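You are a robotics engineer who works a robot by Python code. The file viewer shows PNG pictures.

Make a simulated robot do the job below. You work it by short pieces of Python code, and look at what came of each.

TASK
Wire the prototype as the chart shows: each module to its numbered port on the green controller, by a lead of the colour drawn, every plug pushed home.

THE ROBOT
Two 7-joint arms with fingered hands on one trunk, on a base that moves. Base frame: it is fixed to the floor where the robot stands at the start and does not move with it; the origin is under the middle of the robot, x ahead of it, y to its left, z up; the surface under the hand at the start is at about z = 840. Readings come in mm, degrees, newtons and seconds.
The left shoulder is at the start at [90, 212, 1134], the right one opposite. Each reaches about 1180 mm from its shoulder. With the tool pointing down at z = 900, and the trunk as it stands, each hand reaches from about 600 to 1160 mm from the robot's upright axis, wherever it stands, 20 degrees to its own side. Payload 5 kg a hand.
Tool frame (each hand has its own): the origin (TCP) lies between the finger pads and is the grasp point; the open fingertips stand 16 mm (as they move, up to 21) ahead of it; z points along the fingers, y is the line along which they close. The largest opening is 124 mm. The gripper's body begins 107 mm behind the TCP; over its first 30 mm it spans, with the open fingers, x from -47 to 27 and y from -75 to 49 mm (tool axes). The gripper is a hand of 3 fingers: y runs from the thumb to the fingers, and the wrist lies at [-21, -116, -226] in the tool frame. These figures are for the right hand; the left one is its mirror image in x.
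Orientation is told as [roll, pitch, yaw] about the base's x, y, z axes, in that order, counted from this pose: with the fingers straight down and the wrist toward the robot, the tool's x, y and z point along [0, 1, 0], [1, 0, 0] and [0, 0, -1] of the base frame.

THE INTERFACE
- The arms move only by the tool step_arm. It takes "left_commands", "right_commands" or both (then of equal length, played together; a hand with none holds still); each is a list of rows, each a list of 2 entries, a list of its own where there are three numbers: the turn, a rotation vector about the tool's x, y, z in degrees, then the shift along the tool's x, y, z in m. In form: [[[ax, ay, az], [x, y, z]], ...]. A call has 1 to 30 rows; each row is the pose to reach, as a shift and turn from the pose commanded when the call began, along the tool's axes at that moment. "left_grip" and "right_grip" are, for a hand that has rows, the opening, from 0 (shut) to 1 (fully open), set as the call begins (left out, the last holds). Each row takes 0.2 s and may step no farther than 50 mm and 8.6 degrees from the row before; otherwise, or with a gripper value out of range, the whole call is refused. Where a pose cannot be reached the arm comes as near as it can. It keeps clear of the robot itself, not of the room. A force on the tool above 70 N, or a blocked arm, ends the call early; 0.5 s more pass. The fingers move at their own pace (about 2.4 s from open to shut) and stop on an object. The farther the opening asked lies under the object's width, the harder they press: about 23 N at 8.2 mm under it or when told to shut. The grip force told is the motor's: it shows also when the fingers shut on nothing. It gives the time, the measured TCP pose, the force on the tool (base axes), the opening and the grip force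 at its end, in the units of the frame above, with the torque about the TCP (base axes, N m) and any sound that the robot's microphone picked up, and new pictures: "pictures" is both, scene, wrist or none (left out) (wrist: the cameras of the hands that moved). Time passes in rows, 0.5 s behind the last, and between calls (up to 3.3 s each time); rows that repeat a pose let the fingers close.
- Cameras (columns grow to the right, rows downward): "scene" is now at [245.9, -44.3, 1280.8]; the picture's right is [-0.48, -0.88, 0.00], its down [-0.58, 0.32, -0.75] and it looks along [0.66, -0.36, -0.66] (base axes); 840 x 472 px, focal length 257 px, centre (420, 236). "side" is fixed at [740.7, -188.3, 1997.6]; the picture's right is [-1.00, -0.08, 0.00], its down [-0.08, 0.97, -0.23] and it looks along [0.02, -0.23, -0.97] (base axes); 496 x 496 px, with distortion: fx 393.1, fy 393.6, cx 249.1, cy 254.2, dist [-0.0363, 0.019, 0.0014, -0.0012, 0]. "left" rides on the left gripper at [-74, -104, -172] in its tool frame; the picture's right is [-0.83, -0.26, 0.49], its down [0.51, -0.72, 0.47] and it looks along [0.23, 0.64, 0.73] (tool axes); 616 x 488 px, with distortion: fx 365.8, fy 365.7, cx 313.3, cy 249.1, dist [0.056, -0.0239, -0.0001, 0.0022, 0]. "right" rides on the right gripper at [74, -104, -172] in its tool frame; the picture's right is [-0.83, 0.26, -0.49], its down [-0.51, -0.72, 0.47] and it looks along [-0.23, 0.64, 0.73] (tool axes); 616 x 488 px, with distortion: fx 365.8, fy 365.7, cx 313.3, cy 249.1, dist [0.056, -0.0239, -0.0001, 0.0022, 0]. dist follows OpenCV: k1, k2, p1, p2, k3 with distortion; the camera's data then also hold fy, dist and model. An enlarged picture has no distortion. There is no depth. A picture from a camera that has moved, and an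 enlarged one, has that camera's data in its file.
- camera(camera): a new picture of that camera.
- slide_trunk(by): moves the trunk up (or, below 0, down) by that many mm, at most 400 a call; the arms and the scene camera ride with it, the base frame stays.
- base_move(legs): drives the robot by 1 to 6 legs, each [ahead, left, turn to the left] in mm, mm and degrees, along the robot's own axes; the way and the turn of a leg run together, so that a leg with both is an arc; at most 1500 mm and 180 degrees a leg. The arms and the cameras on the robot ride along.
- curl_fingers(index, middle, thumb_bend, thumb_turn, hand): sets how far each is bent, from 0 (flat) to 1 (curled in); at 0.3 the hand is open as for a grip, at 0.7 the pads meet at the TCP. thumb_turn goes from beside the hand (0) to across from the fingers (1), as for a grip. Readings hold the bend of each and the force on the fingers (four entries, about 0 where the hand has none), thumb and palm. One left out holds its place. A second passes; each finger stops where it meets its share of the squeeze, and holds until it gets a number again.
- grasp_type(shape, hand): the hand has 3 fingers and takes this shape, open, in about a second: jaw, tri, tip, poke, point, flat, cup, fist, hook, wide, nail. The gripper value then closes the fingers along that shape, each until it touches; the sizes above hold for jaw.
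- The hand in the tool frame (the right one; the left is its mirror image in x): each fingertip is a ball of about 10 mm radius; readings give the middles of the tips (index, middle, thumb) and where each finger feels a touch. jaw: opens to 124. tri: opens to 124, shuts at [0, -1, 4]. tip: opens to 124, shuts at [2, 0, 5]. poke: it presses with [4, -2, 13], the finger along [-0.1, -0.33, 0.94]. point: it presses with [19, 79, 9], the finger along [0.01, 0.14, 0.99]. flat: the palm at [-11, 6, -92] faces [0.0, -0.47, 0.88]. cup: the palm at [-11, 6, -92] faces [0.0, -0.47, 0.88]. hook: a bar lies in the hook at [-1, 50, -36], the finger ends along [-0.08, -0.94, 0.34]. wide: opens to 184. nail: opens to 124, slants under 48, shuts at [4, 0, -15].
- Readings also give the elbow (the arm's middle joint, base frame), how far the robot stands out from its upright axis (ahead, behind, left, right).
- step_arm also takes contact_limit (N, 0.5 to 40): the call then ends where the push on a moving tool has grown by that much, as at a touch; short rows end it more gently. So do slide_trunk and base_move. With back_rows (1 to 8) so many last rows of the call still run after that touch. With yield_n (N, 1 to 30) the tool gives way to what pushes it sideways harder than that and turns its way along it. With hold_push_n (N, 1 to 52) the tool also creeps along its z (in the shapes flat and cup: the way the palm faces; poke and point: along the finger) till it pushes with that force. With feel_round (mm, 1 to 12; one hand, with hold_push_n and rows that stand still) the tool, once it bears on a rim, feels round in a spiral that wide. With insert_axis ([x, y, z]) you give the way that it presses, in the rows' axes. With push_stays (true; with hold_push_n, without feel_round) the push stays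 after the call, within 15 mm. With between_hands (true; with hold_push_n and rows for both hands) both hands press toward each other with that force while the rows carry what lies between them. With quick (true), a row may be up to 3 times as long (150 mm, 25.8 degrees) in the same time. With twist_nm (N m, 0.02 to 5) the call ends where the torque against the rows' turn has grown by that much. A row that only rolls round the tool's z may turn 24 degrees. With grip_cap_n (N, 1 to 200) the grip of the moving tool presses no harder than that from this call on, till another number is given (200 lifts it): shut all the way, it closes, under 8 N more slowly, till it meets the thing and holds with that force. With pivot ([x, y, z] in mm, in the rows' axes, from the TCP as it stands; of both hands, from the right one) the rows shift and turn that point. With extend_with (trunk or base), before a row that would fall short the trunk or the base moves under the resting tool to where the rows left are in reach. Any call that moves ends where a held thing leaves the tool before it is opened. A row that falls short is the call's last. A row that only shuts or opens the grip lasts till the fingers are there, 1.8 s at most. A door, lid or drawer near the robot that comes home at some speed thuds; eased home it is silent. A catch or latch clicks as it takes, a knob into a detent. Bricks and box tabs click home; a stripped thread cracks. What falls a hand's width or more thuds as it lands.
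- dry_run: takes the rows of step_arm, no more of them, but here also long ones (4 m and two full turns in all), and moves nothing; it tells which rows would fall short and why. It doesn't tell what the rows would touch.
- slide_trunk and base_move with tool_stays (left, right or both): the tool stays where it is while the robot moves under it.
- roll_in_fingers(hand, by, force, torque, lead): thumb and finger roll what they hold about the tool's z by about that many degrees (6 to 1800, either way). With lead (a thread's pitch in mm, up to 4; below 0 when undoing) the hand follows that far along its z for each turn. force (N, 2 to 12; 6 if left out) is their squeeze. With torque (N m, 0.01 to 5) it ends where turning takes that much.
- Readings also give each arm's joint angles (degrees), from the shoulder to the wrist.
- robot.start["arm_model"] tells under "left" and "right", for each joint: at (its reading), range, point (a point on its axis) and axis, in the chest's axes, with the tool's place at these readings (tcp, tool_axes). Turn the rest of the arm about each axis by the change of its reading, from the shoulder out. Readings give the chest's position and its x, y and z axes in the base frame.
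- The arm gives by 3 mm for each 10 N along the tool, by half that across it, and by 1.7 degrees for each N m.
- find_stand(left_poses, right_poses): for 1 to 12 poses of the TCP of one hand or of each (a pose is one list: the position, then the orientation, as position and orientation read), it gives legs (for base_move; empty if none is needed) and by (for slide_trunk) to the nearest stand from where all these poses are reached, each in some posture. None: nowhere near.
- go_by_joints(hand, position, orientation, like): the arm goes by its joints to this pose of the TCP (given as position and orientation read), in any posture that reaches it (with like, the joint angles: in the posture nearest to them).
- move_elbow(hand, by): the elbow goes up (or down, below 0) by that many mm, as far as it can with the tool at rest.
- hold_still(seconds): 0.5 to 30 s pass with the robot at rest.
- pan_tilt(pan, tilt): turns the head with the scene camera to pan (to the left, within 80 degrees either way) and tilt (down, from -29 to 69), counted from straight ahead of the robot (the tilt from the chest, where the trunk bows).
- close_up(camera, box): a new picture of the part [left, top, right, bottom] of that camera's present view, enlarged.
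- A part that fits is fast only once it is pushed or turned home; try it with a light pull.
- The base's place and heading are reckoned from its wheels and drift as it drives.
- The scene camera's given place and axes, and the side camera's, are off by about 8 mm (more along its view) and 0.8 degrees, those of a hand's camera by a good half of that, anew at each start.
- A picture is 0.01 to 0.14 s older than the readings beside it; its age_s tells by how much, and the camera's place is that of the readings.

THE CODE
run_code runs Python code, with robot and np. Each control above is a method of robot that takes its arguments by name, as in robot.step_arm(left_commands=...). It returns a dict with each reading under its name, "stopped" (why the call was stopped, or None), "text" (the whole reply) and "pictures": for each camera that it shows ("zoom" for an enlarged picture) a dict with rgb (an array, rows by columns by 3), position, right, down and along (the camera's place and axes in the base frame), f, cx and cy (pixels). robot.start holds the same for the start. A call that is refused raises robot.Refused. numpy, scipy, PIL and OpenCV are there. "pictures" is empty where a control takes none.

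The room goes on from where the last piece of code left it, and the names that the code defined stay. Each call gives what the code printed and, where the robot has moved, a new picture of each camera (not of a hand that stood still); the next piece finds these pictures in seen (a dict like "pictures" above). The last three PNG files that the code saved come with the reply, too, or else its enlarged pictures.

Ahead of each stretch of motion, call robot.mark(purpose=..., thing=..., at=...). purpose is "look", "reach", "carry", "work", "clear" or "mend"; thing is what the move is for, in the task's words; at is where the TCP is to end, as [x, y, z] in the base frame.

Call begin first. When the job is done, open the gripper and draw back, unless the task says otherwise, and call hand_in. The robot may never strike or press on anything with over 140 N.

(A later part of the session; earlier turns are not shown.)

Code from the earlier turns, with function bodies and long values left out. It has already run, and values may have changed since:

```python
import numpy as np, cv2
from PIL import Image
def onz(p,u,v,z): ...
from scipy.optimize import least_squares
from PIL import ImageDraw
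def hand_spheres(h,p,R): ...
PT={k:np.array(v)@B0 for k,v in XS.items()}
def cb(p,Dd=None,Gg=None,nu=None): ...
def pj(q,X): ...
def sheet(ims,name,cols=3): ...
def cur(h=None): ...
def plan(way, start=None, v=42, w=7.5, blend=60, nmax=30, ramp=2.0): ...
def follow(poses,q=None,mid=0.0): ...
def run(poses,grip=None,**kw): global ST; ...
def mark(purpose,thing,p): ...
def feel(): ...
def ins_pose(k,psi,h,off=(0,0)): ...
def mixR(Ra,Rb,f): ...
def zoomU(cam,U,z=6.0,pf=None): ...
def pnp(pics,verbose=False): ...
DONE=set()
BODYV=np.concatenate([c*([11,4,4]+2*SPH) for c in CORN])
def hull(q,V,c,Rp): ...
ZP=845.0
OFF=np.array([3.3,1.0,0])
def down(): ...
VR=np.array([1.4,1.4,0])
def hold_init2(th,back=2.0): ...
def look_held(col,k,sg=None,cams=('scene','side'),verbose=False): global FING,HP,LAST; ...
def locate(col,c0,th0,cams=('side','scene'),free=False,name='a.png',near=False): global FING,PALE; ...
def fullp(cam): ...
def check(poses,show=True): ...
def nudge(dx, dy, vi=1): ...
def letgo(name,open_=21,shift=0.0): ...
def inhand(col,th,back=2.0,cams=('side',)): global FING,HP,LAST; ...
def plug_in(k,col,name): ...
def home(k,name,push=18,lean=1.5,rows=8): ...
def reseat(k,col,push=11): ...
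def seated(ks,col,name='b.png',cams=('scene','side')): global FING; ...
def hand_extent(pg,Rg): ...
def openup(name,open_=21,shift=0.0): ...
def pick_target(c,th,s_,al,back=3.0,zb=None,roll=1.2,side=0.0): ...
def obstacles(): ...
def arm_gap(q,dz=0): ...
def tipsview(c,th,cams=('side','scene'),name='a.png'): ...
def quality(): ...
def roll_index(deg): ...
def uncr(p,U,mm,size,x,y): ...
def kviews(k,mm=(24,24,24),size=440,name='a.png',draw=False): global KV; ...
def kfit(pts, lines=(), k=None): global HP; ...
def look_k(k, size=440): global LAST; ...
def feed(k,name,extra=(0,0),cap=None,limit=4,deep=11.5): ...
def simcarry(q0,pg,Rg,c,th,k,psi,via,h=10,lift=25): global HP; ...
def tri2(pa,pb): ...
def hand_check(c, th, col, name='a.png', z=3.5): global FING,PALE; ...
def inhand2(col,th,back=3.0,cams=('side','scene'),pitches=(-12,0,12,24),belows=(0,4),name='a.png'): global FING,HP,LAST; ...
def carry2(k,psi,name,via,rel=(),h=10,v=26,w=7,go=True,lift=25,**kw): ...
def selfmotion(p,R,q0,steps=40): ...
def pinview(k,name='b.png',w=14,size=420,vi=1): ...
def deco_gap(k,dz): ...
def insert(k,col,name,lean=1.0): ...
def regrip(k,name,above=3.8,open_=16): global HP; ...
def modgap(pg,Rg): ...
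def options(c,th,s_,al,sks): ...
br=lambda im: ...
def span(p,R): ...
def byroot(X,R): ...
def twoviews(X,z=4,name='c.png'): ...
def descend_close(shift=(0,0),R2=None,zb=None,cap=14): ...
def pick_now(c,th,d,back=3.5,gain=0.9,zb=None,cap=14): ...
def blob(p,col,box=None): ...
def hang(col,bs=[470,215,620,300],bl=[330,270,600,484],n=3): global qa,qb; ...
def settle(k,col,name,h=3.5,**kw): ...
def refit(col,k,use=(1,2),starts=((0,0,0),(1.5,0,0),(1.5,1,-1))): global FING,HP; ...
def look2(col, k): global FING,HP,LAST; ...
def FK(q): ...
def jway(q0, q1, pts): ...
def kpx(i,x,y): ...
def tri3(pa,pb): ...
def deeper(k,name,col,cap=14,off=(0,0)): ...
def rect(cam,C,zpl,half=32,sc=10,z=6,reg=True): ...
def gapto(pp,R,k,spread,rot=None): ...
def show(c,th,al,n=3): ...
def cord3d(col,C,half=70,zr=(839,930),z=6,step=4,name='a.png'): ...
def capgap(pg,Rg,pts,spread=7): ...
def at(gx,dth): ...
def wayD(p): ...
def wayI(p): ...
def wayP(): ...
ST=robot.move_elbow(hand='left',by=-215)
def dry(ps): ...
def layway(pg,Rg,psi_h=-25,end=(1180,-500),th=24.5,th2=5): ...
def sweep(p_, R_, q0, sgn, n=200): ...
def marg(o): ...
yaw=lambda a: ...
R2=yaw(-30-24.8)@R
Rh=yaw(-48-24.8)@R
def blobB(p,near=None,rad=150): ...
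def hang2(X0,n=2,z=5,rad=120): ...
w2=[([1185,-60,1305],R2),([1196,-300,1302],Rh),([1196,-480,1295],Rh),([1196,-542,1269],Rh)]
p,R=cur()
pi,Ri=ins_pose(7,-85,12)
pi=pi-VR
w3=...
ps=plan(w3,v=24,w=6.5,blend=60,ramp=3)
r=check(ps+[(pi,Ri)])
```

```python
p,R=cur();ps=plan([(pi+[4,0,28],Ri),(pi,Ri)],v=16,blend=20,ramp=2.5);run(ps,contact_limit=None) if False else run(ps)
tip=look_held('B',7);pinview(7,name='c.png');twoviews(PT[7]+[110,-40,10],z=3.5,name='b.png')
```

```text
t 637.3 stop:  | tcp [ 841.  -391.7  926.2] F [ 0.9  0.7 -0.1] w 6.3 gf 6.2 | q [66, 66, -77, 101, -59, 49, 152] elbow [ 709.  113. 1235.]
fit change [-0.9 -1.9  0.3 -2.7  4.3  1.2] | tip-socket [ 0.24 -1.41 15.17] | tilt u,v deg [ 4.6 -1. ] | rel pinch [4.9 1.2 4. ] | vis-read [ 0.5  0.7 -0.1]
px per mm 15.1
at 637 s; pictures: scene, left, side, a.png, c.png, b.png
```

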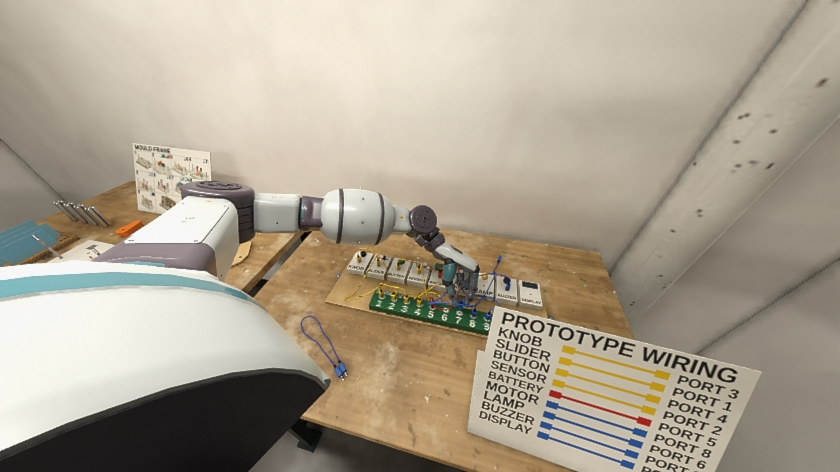

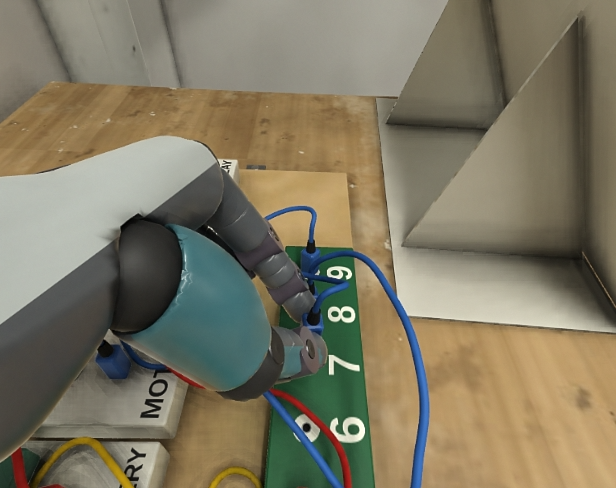

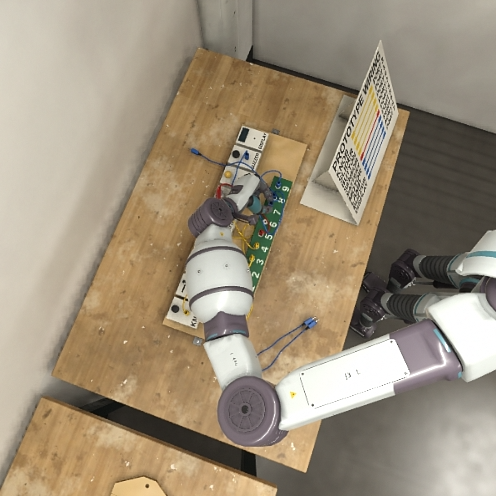

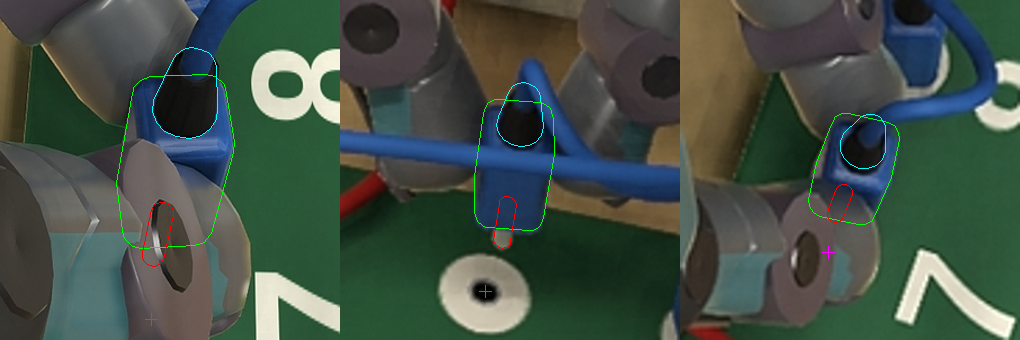

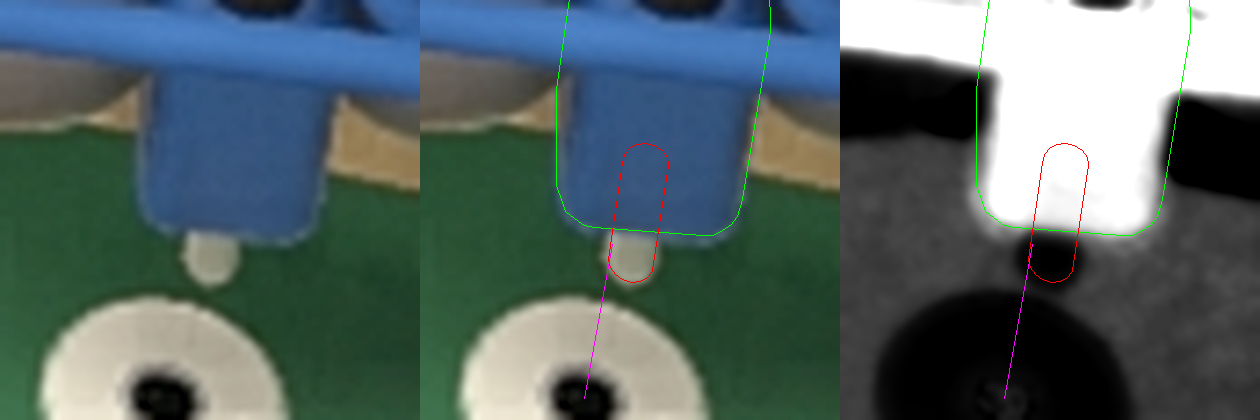

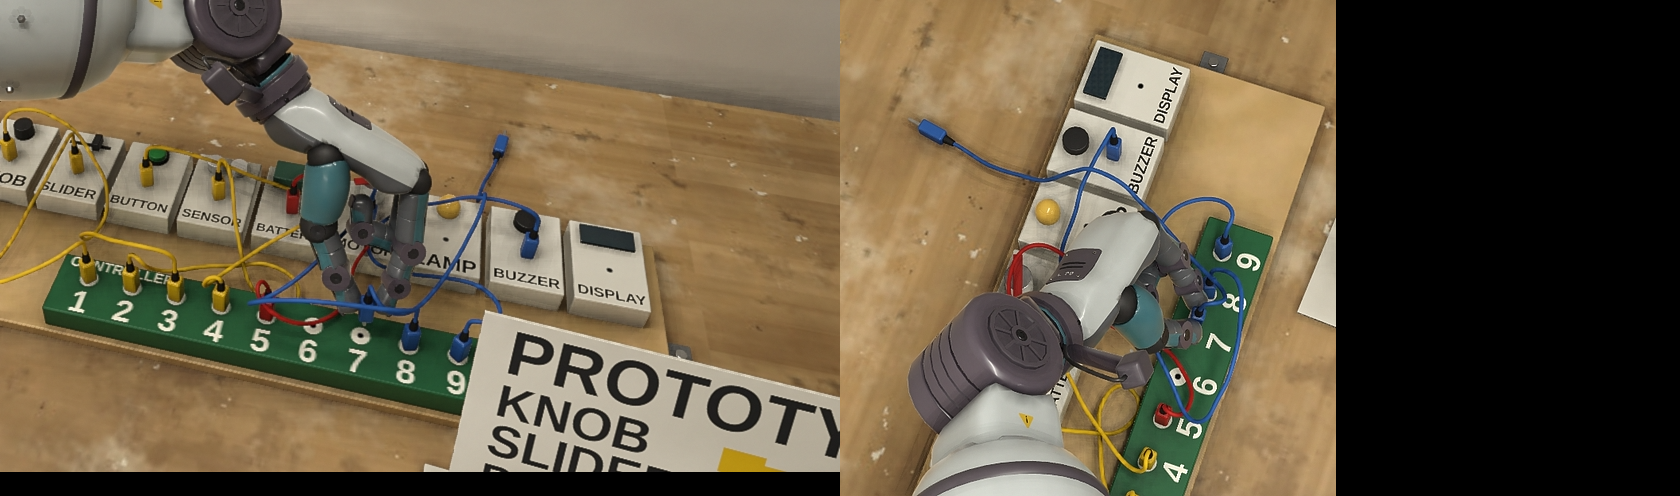

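```python
nudge(0.05,0.25);settle(7,'B','blue plug to port 7',h=3.2)
```

```text
tip moved by [-0.13 -0.07  0.  ] tilt [ 4.5 -1. ]
t 638.8 stop:  | tcp [ 841.8 -389.5  913.2] F [ 0.2 -1.4  0.6] w 6.4 gf 6.2 | q [66, 64, -79, 97, -56, 52, 151] elbow [ 717.   97. 1229.]
fit change [-1.5 -0.9 -0.5  0.1  0.1  0.2] | tip-socket [-0.09  0.67  2.96] | tilt u,v deg [0.6 0. ] | rel pinch [3.4 0.3 3.5] | vis-read [ 1.4 -1.  -1.3]
px per mm 15.4
at 639 s; pictures: scene, left, side, a.png, b.png
```

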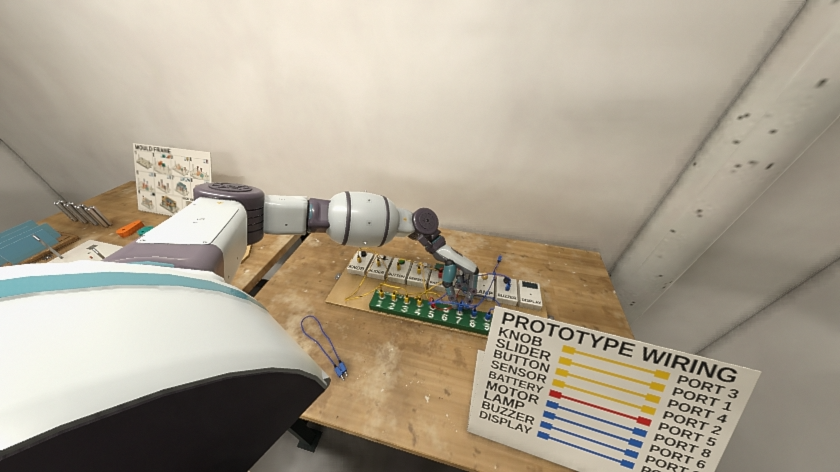

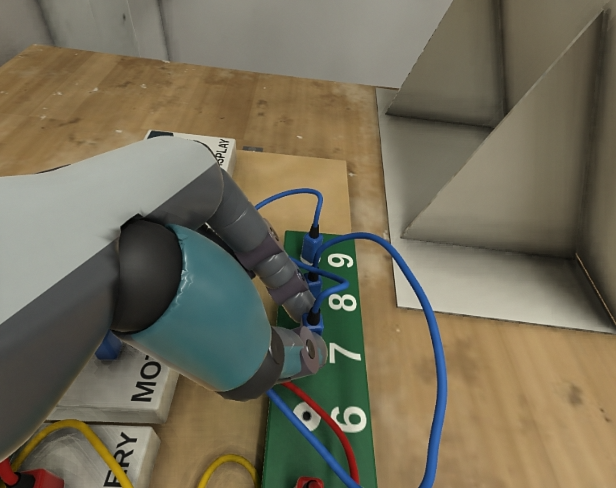

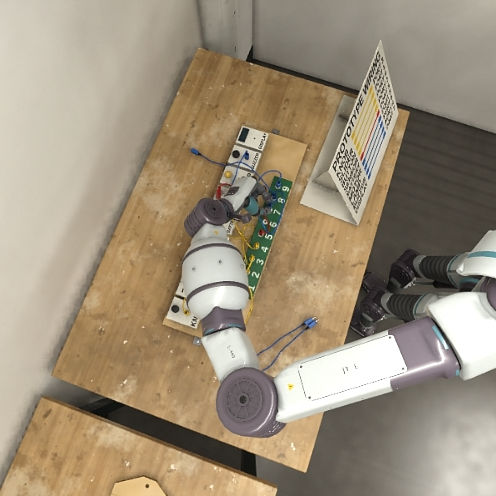

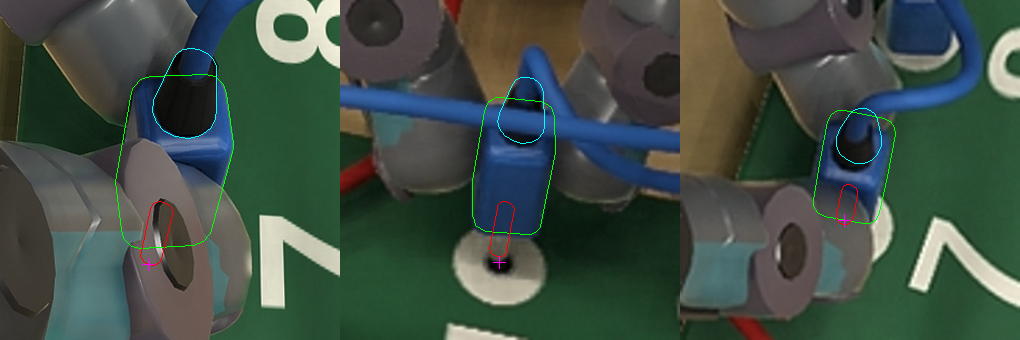

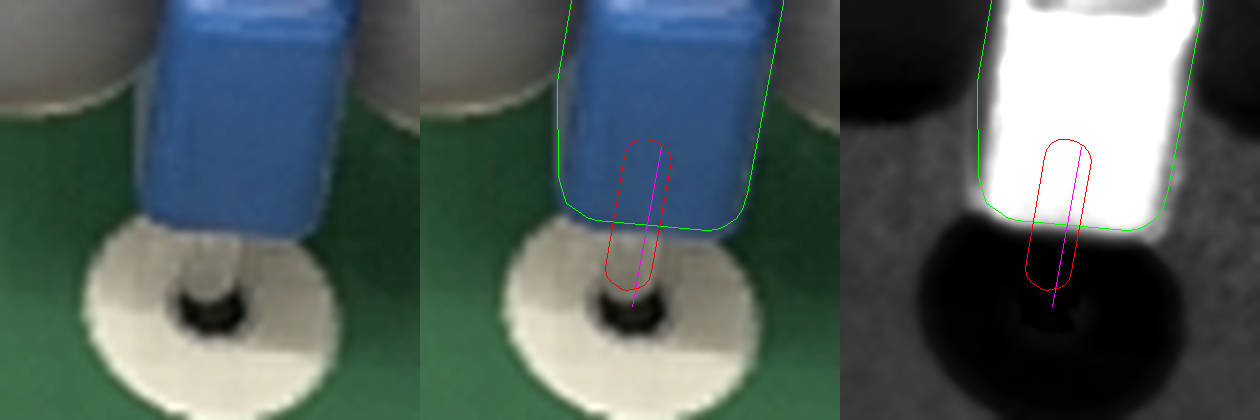

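```python
nudge(0.2,0.1);feed(7,'push the blue plug home in port 7',limit=3,deep=7.5,cap=8);tip=look_held('B',7);pinview(7)
```

```text
tip moved by [-0.01 -0.13  0.  ] tilt [ 0.6 -0.1]
t 641.0 stop: stopped in row 8 (left hand): the force on the tool changed by as much as w | tcp [ 842.7 -389.2  907.1] F [ 0.1 -0.9  0.9] w 5.1 gf 7.9 | q [66, 63, -79, 97, -56, 52, 151] elbow [ 718.   97. 1228.]
depth about 3.1
fit change [-0.   0.6  0.  -1.5 -2.7  2.4] | tip-socket [-1.15 -0.19 -1.87] | tilt u,v deg [-2.3 -2.4] | rel pinch [2.6 0.9 3.4] | vis-read [ 0.8 -0.3 -0.1]
px per mm 15.4
at 641 s; pictures: scene, left, side, a.png, b.png
```

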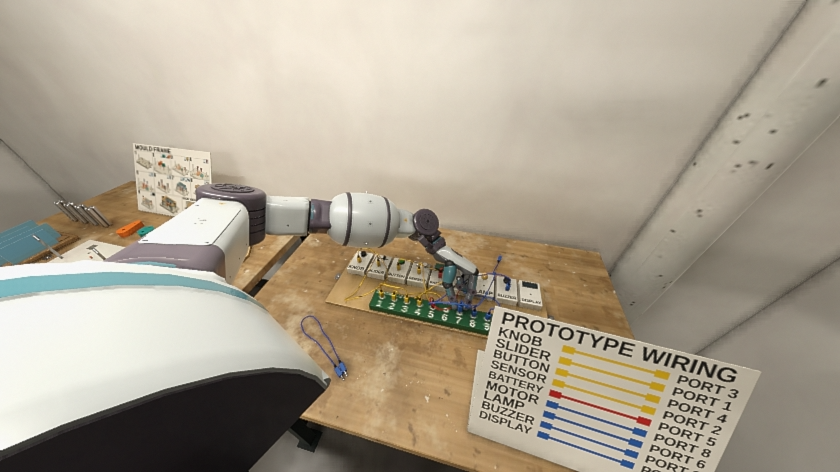

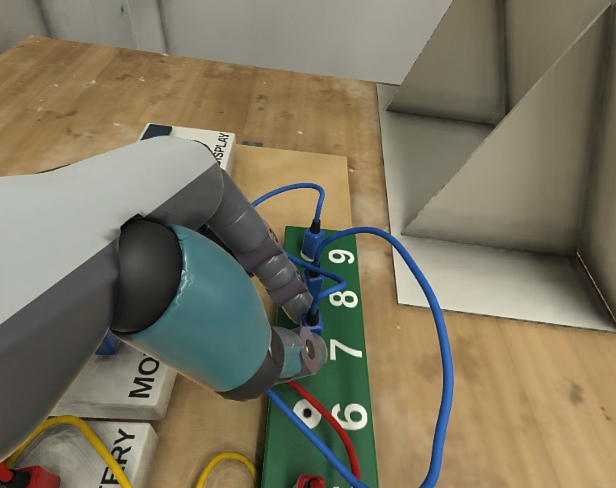

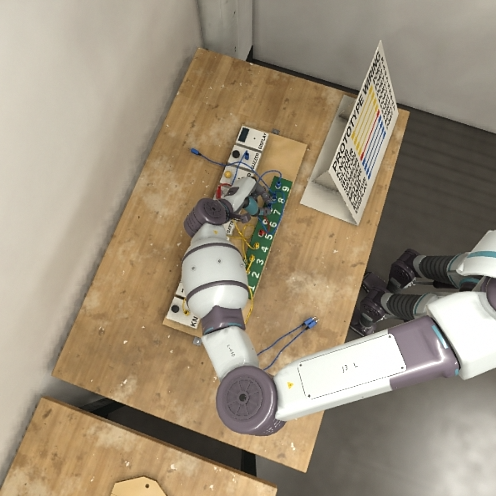

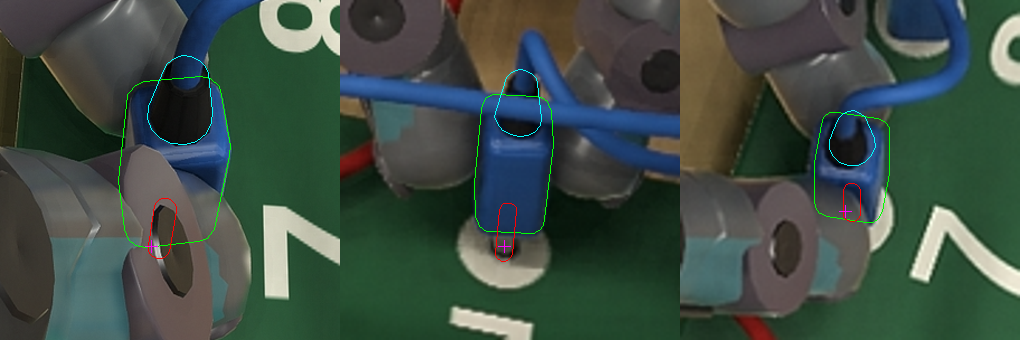

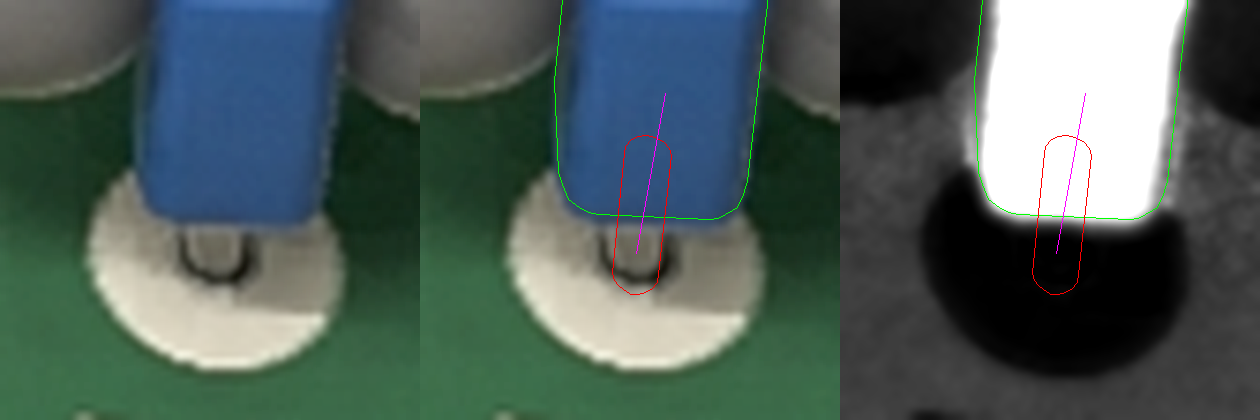

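```python
p,R=cur();o=np.array([-2.2,-1.2,0]);mark('work','push the blue plug home in port 7',p+[0,0,-11])
run([(p+o*0.6,R)]+[(p+o,R)]*9,hold_push_n=17,insert_axis=down(),grip_cap_n=200);snap='snap' in ST['text'];print('pressed',round(p[2]-cur()[0][2],1),snap);feel()
tip=look_held('B',7);pinview(7)
if snap and tip[2]<-12.2: DONE.add(7);print('DONE')
```

```text
t 643.1 stop:  | tcp [ 841.8 -391.8  897.4] F [-0.6  1.8 16.3] w 5.1 gf 22.8 | q [65, 63, -79, 96, -56, 52, 150] elbow [ 716.   91. 1223.]
    heard: snap
pressed 9.7 True
tips [[-3.3, 10.9, 4.7], [11.8, -1.8, -71.3], [0.4, -14.1, 2.8]] z [np.float64(895.4), np.float64(895.3)] forces [25.6, 0.0, 0.1, 0.0, 27.5, 0.0] touch [[-1.2, 4.9, 4.4], None, [-1.6, -7.2, 3.9]]
fit change [-0.7  0.4 -0.3  1.3  2.3 -1.1] | tip-socket [ -1.12  -0.28 -11.46] | tilt u,v deg [-0.3 -1.1] | rel pinch [2.5 1.6 3.4] | vis-read [ 0.3  1.8 -0.7]
px per mm 15.2
at 643 s; pictures: scene, left, side, a.png, b.png
```

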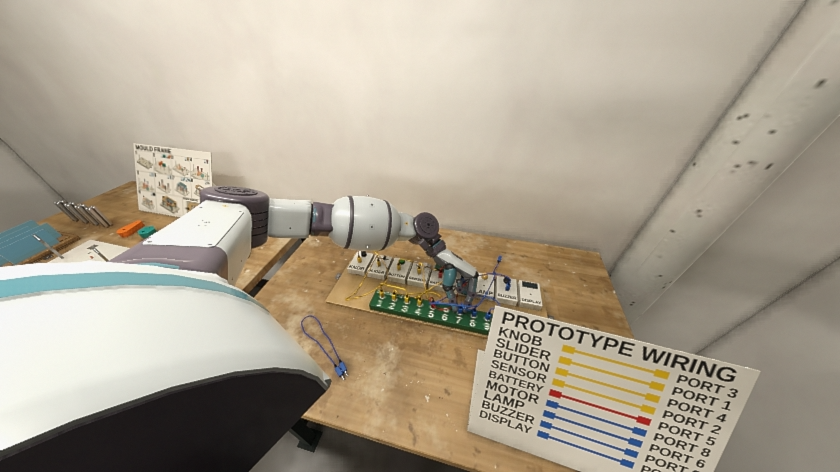

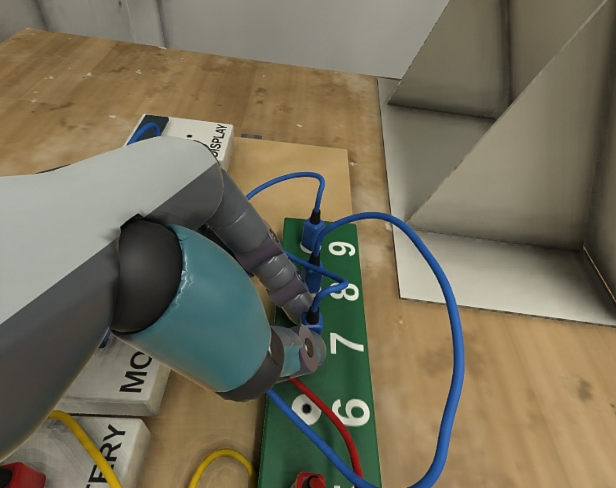

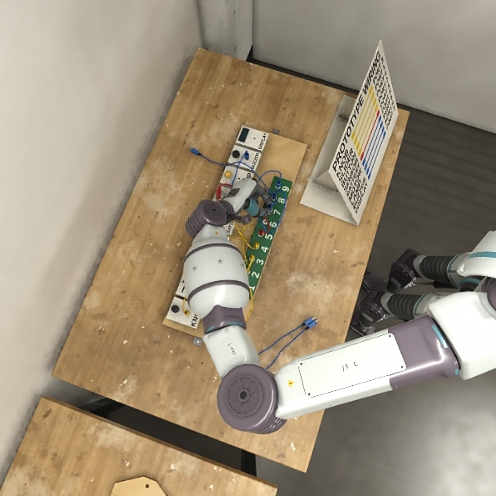

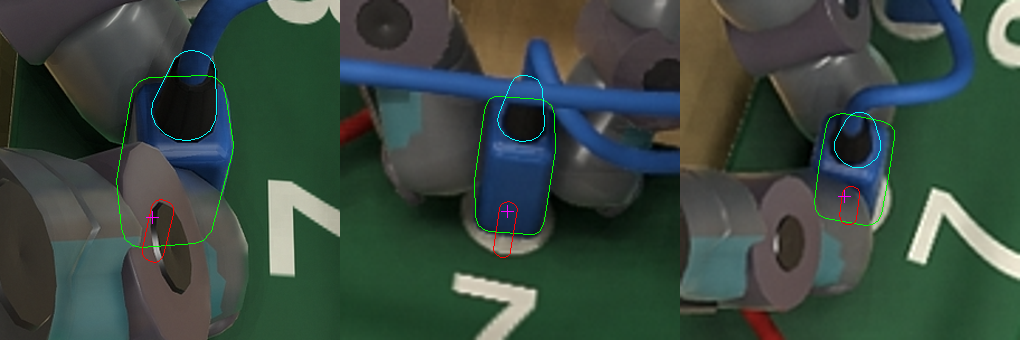

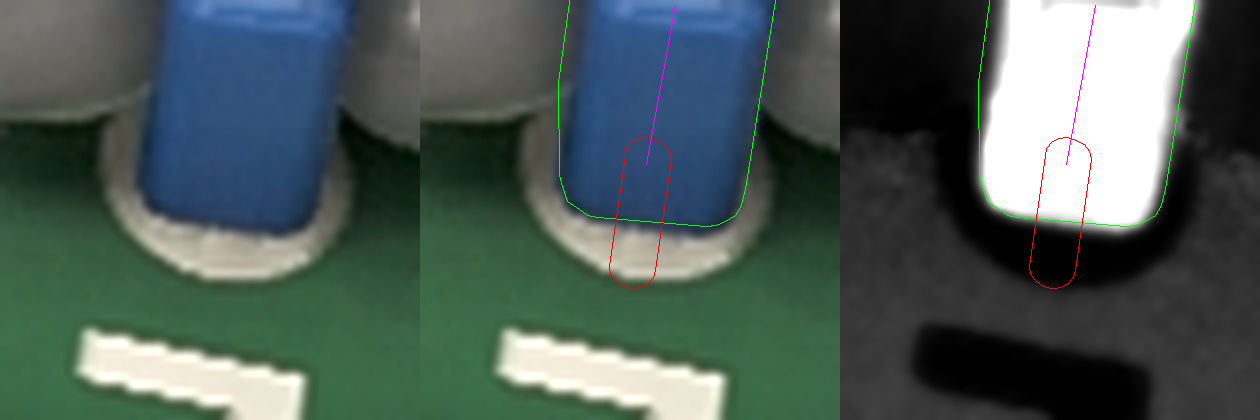

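```python
seated([7,8],'B')
a=cb(fullp('side'));c0=onz(a,194,151,ZP);cA2,thA2=locate('B',c0,-10,name='a.png');options(cA2,thA2,1,57,[-15,-20,-25,-30,-35])
```

```text
7 gap under the body 1.42 tilt [-1.1 -0.3] yaw 4 score 281
8 gap under the body 0.81 tilt [-1.7  0.2] yaw 16 score 407
plug at [1126.  -508.9  845.8] th -11.2 change [-4.2  1.7  0.8 -1.2 -0.2 -0.5]
-15 module gap -24 cam [ 996. -333.  880.] [(66, [257.0, -39.0, 170.0], [64, 48, -78, 78, -33, 13, 31], [750.0, -5.0, 1159.0], 29)]
-20 module gap -24 cam [1012. -323.  880.] [(69, [271.0, -39.0, 166.0], [59, 47, -70, 75, -42, 22, 34], [740.0, -9.0, 1138.0], 29)]
-25 module gap -8 cam [1029. -314.  880.] [(68, [273.0, -39.0, 161.0], [56, 45, -61, 71, -48, 32, 34], [731.0, -18.0, 1117.0], 26)]
-30 module gap 10 cam [1046. -306.  880.] [(65, [277.0, -10.0, 157.0], [53, 42, -54, 68, -53, 41, 33], [726.0, -33.0, 1100.0], 27)]
-35 module gap 19 cam [1064. -300.  880.] [(61, [281.0, 18.0, 149.0], [52, 39, -48, 63, -57, 50, 30], [725.0, -51.0, 1088.0], 31)]
at 643 s; pictures: b.png, a.png
```

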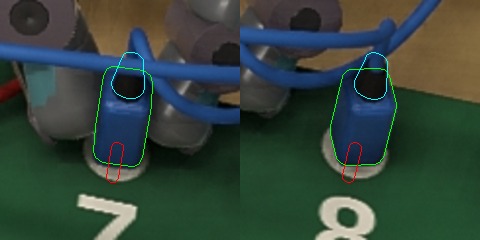

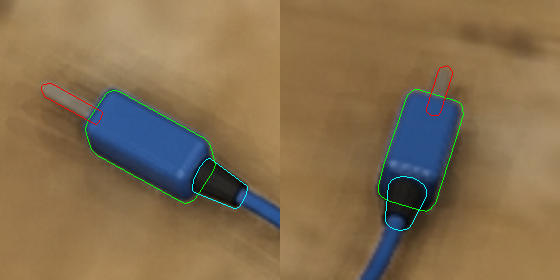

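```python
def flushview(ks,yaws,name='a.png',gap=0.0,w=34,sc=6,cam='scene'):
    ims=[]
    for k,yw in zip(ks,yaws):
        a=zoomU(cam,PT[k]+[0,0,8],z=6);q=cb(a,nu=pnp([a]));u_,v_=pj(q,PT[k]+[0,0,3])[0][0];l,t=int(u_)-w,int(v_)-w
        im=Image.fromarray(np.clip((a['rgb']/255.)**0.8*285,0,255).astype(np.uint8)).crop((l,t,l+2*w,t+2*w)).resize((2*w*sc,2*w*sc),Image.LANCZOS);d=ImageDraw.Draw(im)
        y=np.array([np.cos(np.radians(yw)),np.sin(np.radians(yw)),0]);x=np.array([0,0,-1.]);Rp=np.stack([x,y,np.cross(x,y)],1)
        h=hull(q,BODYV,PT[k]+[0,0,13+gap],Rp);d.line([((X-l+0.5)*sc,(Y-t+0.5)*sc) for X,Y in np.r_[h,h[:1]]],fill=(0,255,0));d.text((4,4),str(k),fill=(255,0,255));ims.append(im)
    sheet(ims,name,min(4,len(ims)))
flushview([7,8,5,9],[4,16,0,54])
```

```text
at 643 s; pictures: a.png
```

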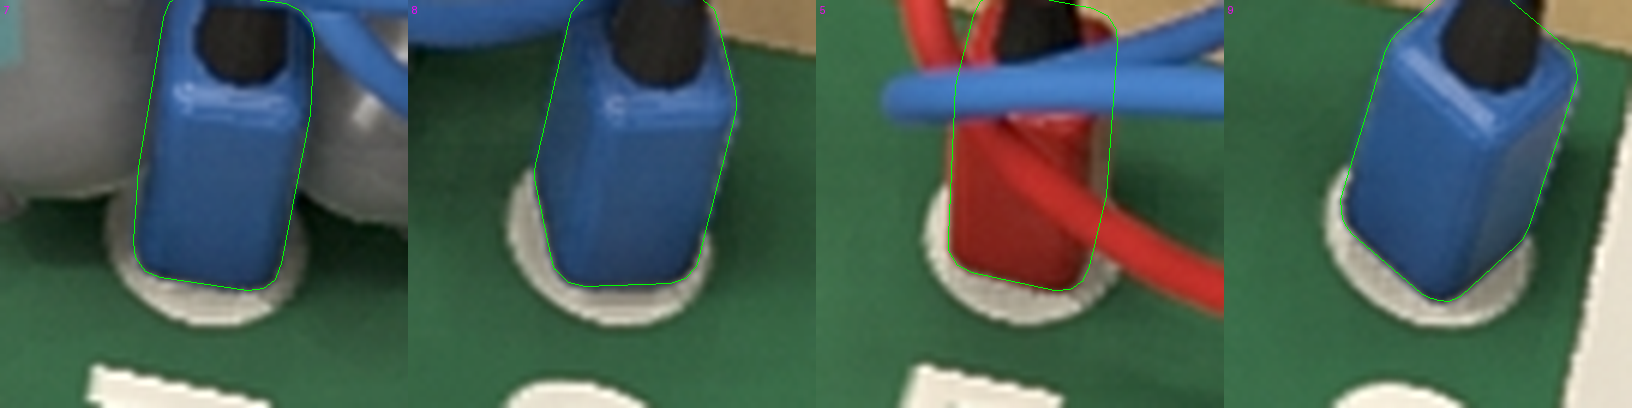

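```python
DONE.add(7)
for al in(57,54,51):
    print(al,[(sk,modgap(*pick_target(cA2,thA2+sk,1,al,back=3.5,roll=0.5))) for sk in(-22,-25,-28,-31,-34)])
for sk,al in((-28,54),(-30,56)):
    pg,Rg=pick_target(cA2,thA2+sk,1,al,back=3.5,roll=0.5);S,r_=hand_spheres('left',pg+OFF,Rg);print(sk,al,np.c_[S.round(),r_].astype(int).tolist())
PB=cord3d('B',[1060,-490,870],half=90,zr=(839,960),step=6,z=5);print((PB[np.argsort(PB[:,0])]).round().astype(int).tolist())
```

```text
57 [(-22, -18), (-25, -8), (-28, 3), (-31, 13), (-34, 19)]
54 [(-22, -13), (-25, -5), (-28, 5), (-31, 15), (-34, 24)]
51 [(-22, -4), (-25, 2), (-28, 11), (-31, 20), (-34, 28)]
-28 54 [[1044, -309, 888, 24], [1051, -316, 924, 12], [1066, -301, 996, 58], [1068, -364, 961, 38], [1066, -409, 940, 36], [1057, -448, 927, 34], [1048, -480, 918, 28], [1103, -430, 896, 24], [1062, -513, 894, 20], [1071, -526, 898, 18], [1121, -460, 873, 14]]
-30 56 [[1050, -305, 882, 24], [1056, -312, 918, 12], [1070, -295, 990, 58], [1070, -360, 956, 38], [1067, -405, 936, 36], [1057, -444, 924, 34], [1047, -476, 915, 28], [1105, -429, 893, 24], [1061, -510, 892, 20], [1069, -523, 897, 18], [1123, -459, 872, 14]]
[[973, -479, 875], [973, -532, 861], [975, -477, 855], [976, -476, 930], [978, -481, 921], [979, -483, 916], [988, -480, 908], [1000, -480, 893], [1003, -486, 878], [1019, -483, 873], [1022, -490, 858], [1030, -487, 864], [1032, -491, 855], [1041, -487, 862], [1043, -492, 852], [1052, -489, 858], [1064, -492, 852], [1076, -496, 848], [1085, -499, 847], [1094, -502, 848], [1100, -500, 860]]
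at 643 s; pictures: 1518_zoom.png, 1519_zoom.png
```

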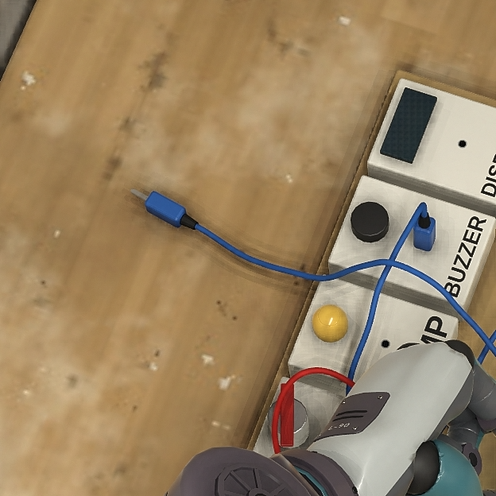

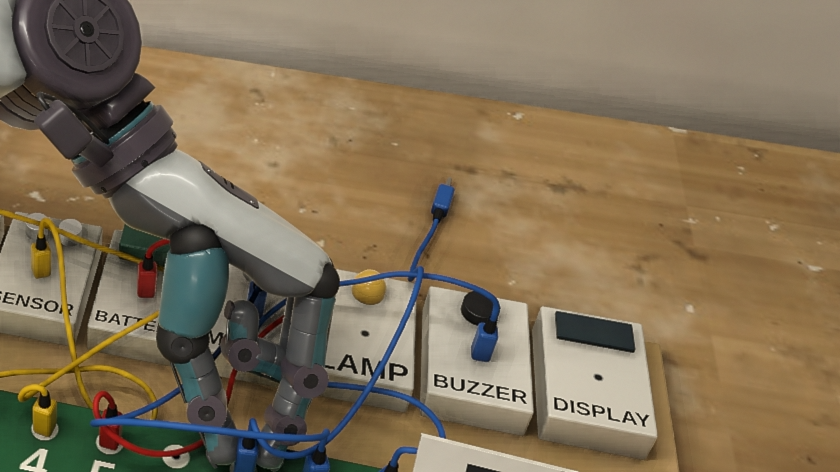

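```python
pg,Rg=pick_target(cA2,thA2-29.5,1,55.5,back=3.5,roll=0.5);print(modgap(pg,Rg))
p,R=cur()
def wayB(p): return [(p-18*R[:,2]+[0,0,6],R),(p+[28,3,90],R),([980,-440,1030],mixR(R,Rg,0.35)),([1095,-490,985],mixR(R,Rg,0.85)),(pg+[0,0,65],Rg),(pg+[0,0,28],Rg)]
ps=plan(wayB(p),v=32,w=7.5,blend=36,ramp=2.5);r=check(ps+[(pg,Rg)]);o=follow(ps+[(pg,Rg)]);print([arm_gap(a[4])[0] for a in o],[modgap(*a) for a in ps])
if 'every row is in reach' in r['text'] and min(arm_gap(a[4])[0] for a in o)>25:
    openup('let go of the plug in port 7',14);p,R=cur();ps=plan(wayB(p),v=32,w=7.5,blend=36,ramp=2.5)
    mark('reach','far plug of the blue lead in port 7',pg);run(ps[:4]);
    cA2,thA2=locate('B',cA2,thA2,name='c.png');pg,Rg=pick_target(cA2,min(-40.7,thA2-29.5) if thA2>-14 else -42,1,55.5,back=3.5,roll=0.5)
    p,R1=cur();ps=plan([([905,-410,1015],mixR(R,Rg,0.1))]+wayB(p)[2:],v=32,w=7.5,blend=36,ramp=2.0);r=check(ps)
    if 'every row is in reach' in r['text'] and modgap(pg,Rg)>4:
        run(ps,grip=27/124);tipsview(cA2,thA2,name='b.png');d=hand_check(cA2,thA2,'B');print(arm_gap(np.radians(ST['left_joint angles']),-28))
```

```text
9
22 rows; model ok True margin 17 arm clr(chart,table,wall) [268.  43. 166.] hand clr [175.  -7. 157.] end q [ 52.  41. -51.  67. -57.  42.  36.] elbow [ 723.  -37. 1093.]
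dry: every row is in reach
[97, 115, 145, 175, 198, 211, 222, 232, 239, 236, 229, 220, 210, 198, 185, 170, 141, 106, 74, 58, 52, 29] [30, 41, 62, 83, 103, 106, 110, 118, 128, 129, 126, 123, 123, 124, 127, 121, 95, 65, 39, 26, 21]
t 644.4 stop:  | tcp [ 841.2 -390.6  896.9] F [ 0.  -1.1 -0.4] w 15.2 gf 0.2 | q [65, 63, -79, 96, -56, 52, 150] elbow [ 715.   94. 1222.]
t 645.7 stop:  | tcp [ 865.2 -386.2  976.6] F [ 0.2  0.4 -0.5] w 13.0 gf 0.1 | q [70, 65, -76, 98, -56, 57, 155] elbow [ 723.   99. 1252.]
plug at [1125.9 -508.9  845.8] th -11.3 change [-0.   0.   0.8 -0.1 -0.4 -0.5]
18 rows; model ok True margin 17 arm clr(chart,table,wall) [288.  68. 166.] hand clr [212.  21. 157.] end q [ 53.  43. -52.  71. -58.  42.  40.] elbow [ 728.  -24. 1106.]
dry: every row is in reach
t 649.9 stop:  | tcp [1120.2 -510.9  884.4] F [0.8 0.6 0.3] w 24.7 gf 0.1 | q [53, 42, -51, 70, -58, 43, 40] elbow [ 727.  -29. 1101.]
by reading (along, across, up) [ 0.3 -2.  35. ]
pinch from plug centre (along, across, up) [-2.5 -4.2 34.2] | view shift [-1.2 -0.5  0.3] | by reading [ 0.3 -2.  35. ]
(25, array([1001., -247., 1035.]), array([ 957., -239.,  909.]))
at 650 s; pictures: scene, left, side, c.png, b.png, a.png
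```

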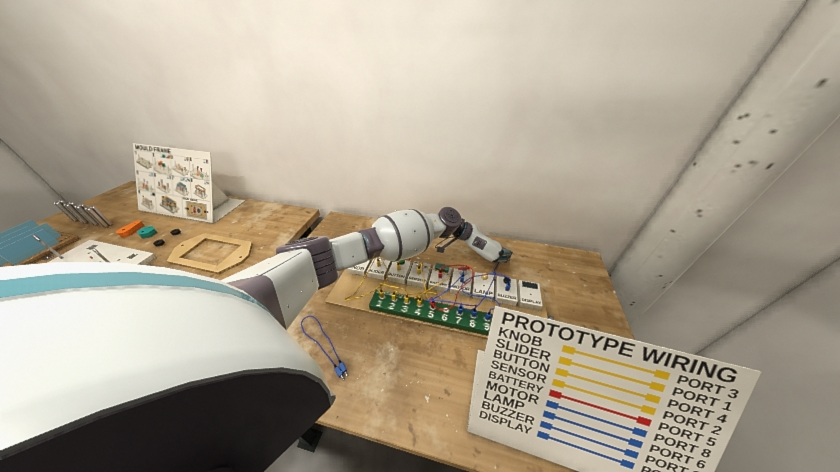

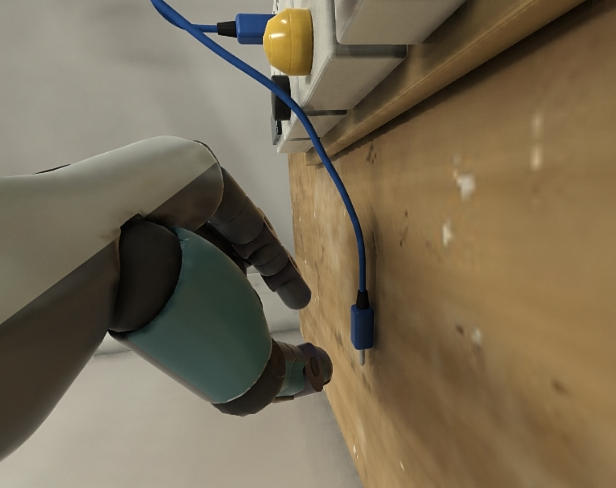

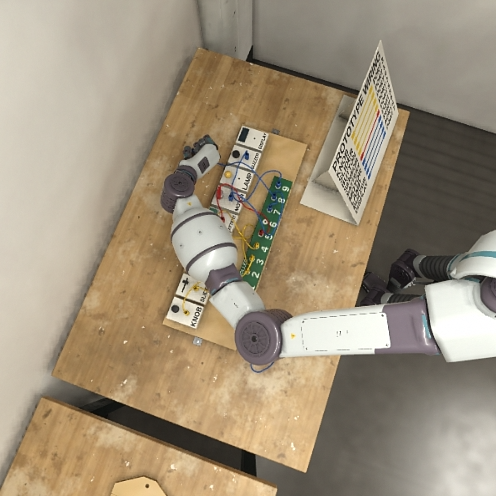

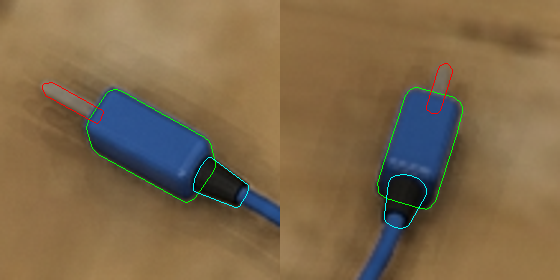

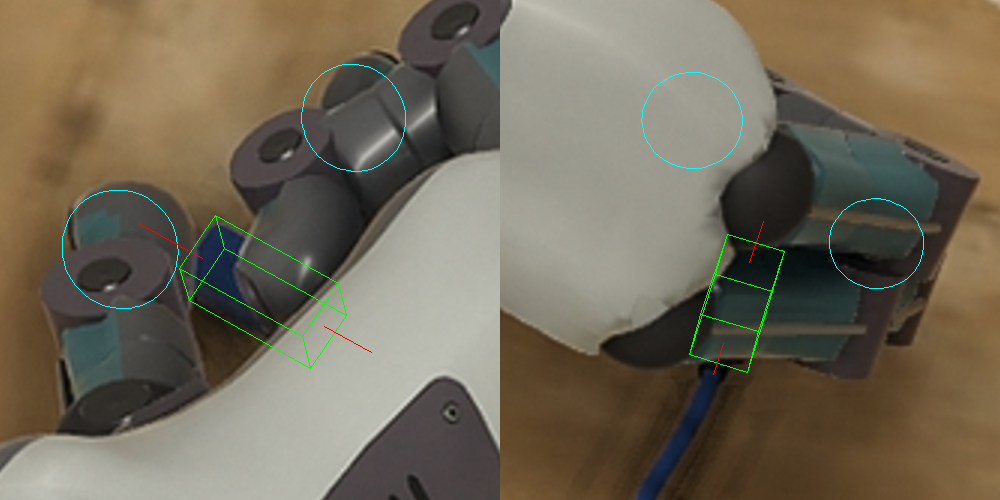

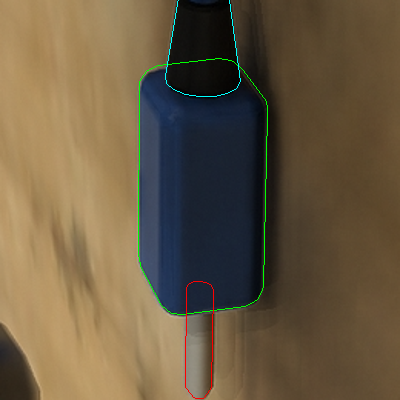

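```python
ok=pick_now(cA2,thA2,np.array([-1.6,-3.2,34]),back=3.6,cap=14)
```

```text
t 652.6 stop: stopped in row 11 (left hand): the force on the tool changed by as much as  | tcp [1117.4 -507.2  853.8] F [1.2 0.8 1.9] w 26.0 gf 0.0 | q [52, 41, -50, 68, -57, 43, 36] elbow [ 721.  -37. 1086.]
tips [[-1.7, 22.0, 5.6], [12.5, -4.2, -57.2], [0.7, -24.1, 3.6]] z [np.float64(850.9), np.float64(850.5)] forces [0.0, 0.1, 0.0, 0.0, 2.1, 0.1] touch [None, None, [-3.8, -29.5, 16.0]]
t 655.0 stop:  | tcp [1116.9 -506.4  854. ] F [-0.2 -0.2  2.7] w 9.1 gf 14.1 | q [52, 41, -50, 67, -57, 44, 36] elbow [ 720.  -39. 1088.]
tips [[-2.4, 10.9, 5.7], [12.9, -3.1, -70.0], [1.1, -15.1, 3.5]] z [np.float64(849.7), np.float64(851.7)] forces [14.0, 0.1, 0.0, 0.0, 11.6, 0.1] touch [[-3.2, 6.0, 6.0], None, [-0.1, -7.1, 3.4]]
held True
touches below the pinch line [ 1.6 -0.3] pinch height 850.7
at 655 s; pictures: scene, left, side, a.png
```

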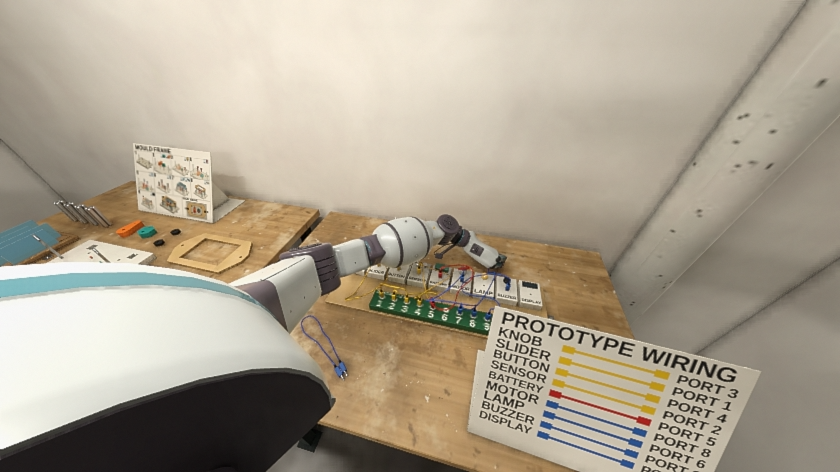

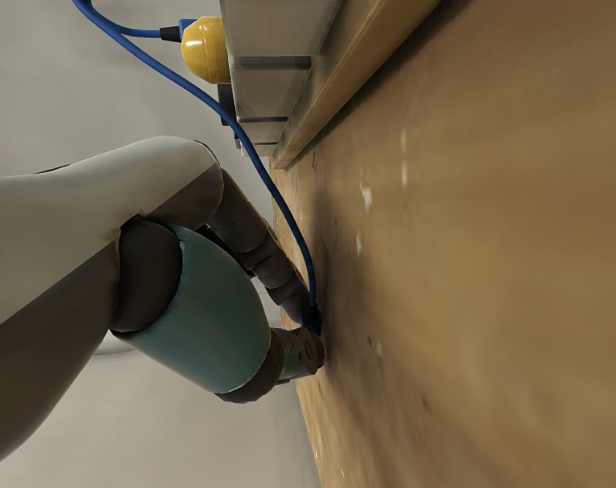

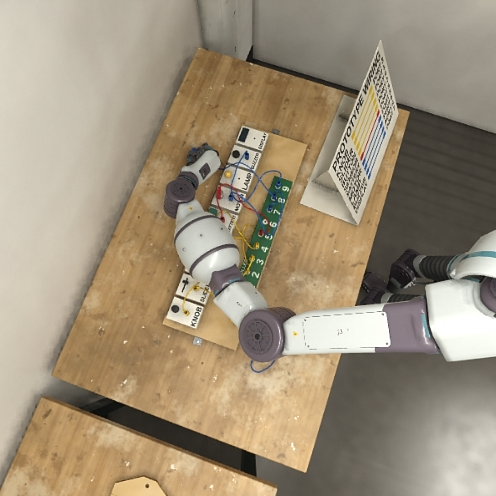

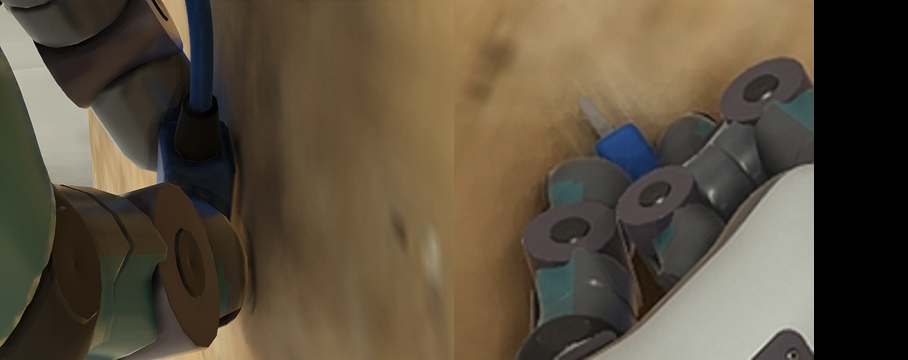

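```python
HP=hold_init2(thA2-27,4.0)
via=[([1100,-510,950],0.15),([1020,-520,1035],0.5),([935,-570,1025],0.88)]
for psi in(-90,-105):
    carry2('display',psi,'blue plug to the display',via,rel=[[-8,0,45]],h=12,go=False,lift=25)
```

```text
22 rows; model ok True margin 19 arm clr(chart,table,wall) [229.  43. 146.] hand clr [224.  -4. 146.] end q [ 76.  34. -78.  64. -59.  63. 148.] elbow [ 806. -134. 1194.]
dry: every row is in reach
arm gap 30
21 rows; model ok True margin 32 arm clr(chart,table,wall) [204.  44. 115.] hand clr [240.  -4. 115.] end q [ 78.  27. -79.  52. -57.  77. 134.] elbow [ 812. -198. 1198.]
dry: every row is in reach
arm gap 30
at 655 s; pictures: scene, side
```

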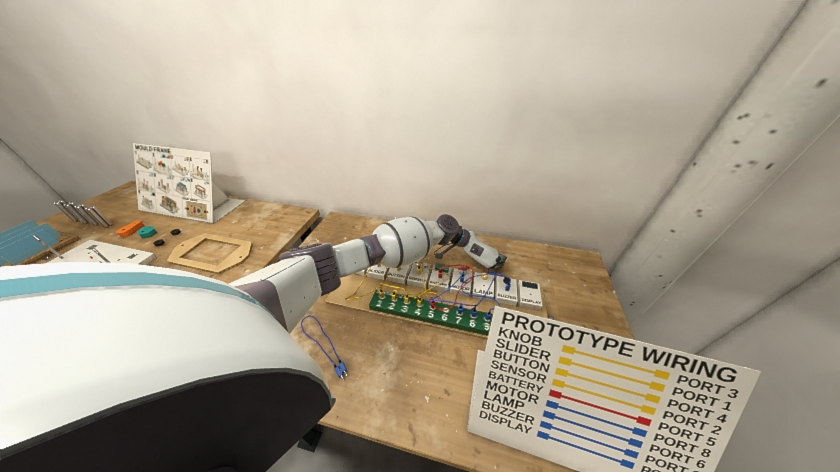

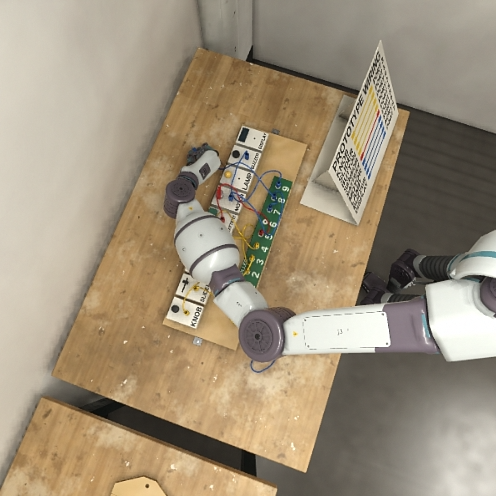

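```python
if carry2('display',-98,'blue plug to the display',via,rel=[[-8,0,45]],h=12,go=True,lift=25):
    tip=look_held('B','display');pinview('display',name='c.png');twoviews(PT['display']+[-50,80,15],z=4,name='b.png')
```

```text
21 rows; model ok True margin 27 arm clr(chart,table,wall) [221.  44. 128.] hand clr [237.  -4. 128.] end q [ 77.  30. -78.  58. -58.  71. 141.] elbow [ 810. -167. 1195.]
dry: every row is in reach
arm gap 30
t 659.7 stop:  | tcp [ 963.5 -601.4  922.2] F [-0.4 -0.1 -0.4] w 10.1 gf 6.3 | q [77, 30, -78, 58, -58, 71, 141] elbow [ 809. -167. 1194.]
tips [[-3.1, 11.9, 4.7], [13.4, -2.9, -71.6], [0.1, -16.1, 2.9]] z [np.float64(920.0), np.float64(919.9)] forces [4.7, 0.0, 0.0, 0.0, 4.6, 0.1] touch [[-4.1, 5.3, 3.7], None, [-0.6, -6.1, 3.3]]
fit change [-2.5  1.1  0.1 -6.   1.7 -2.2] | tip-socket [ 0.26 -0.96 13.95] | tilt u,v deg [1.6 2. ] | rel pinch [2.4 3.2 4.3] | vis-read [0.1 0.7 0.4]
px per mm 15.1
at 660 s; pictures: scene, left, side, a.png, c.png, b.png
```

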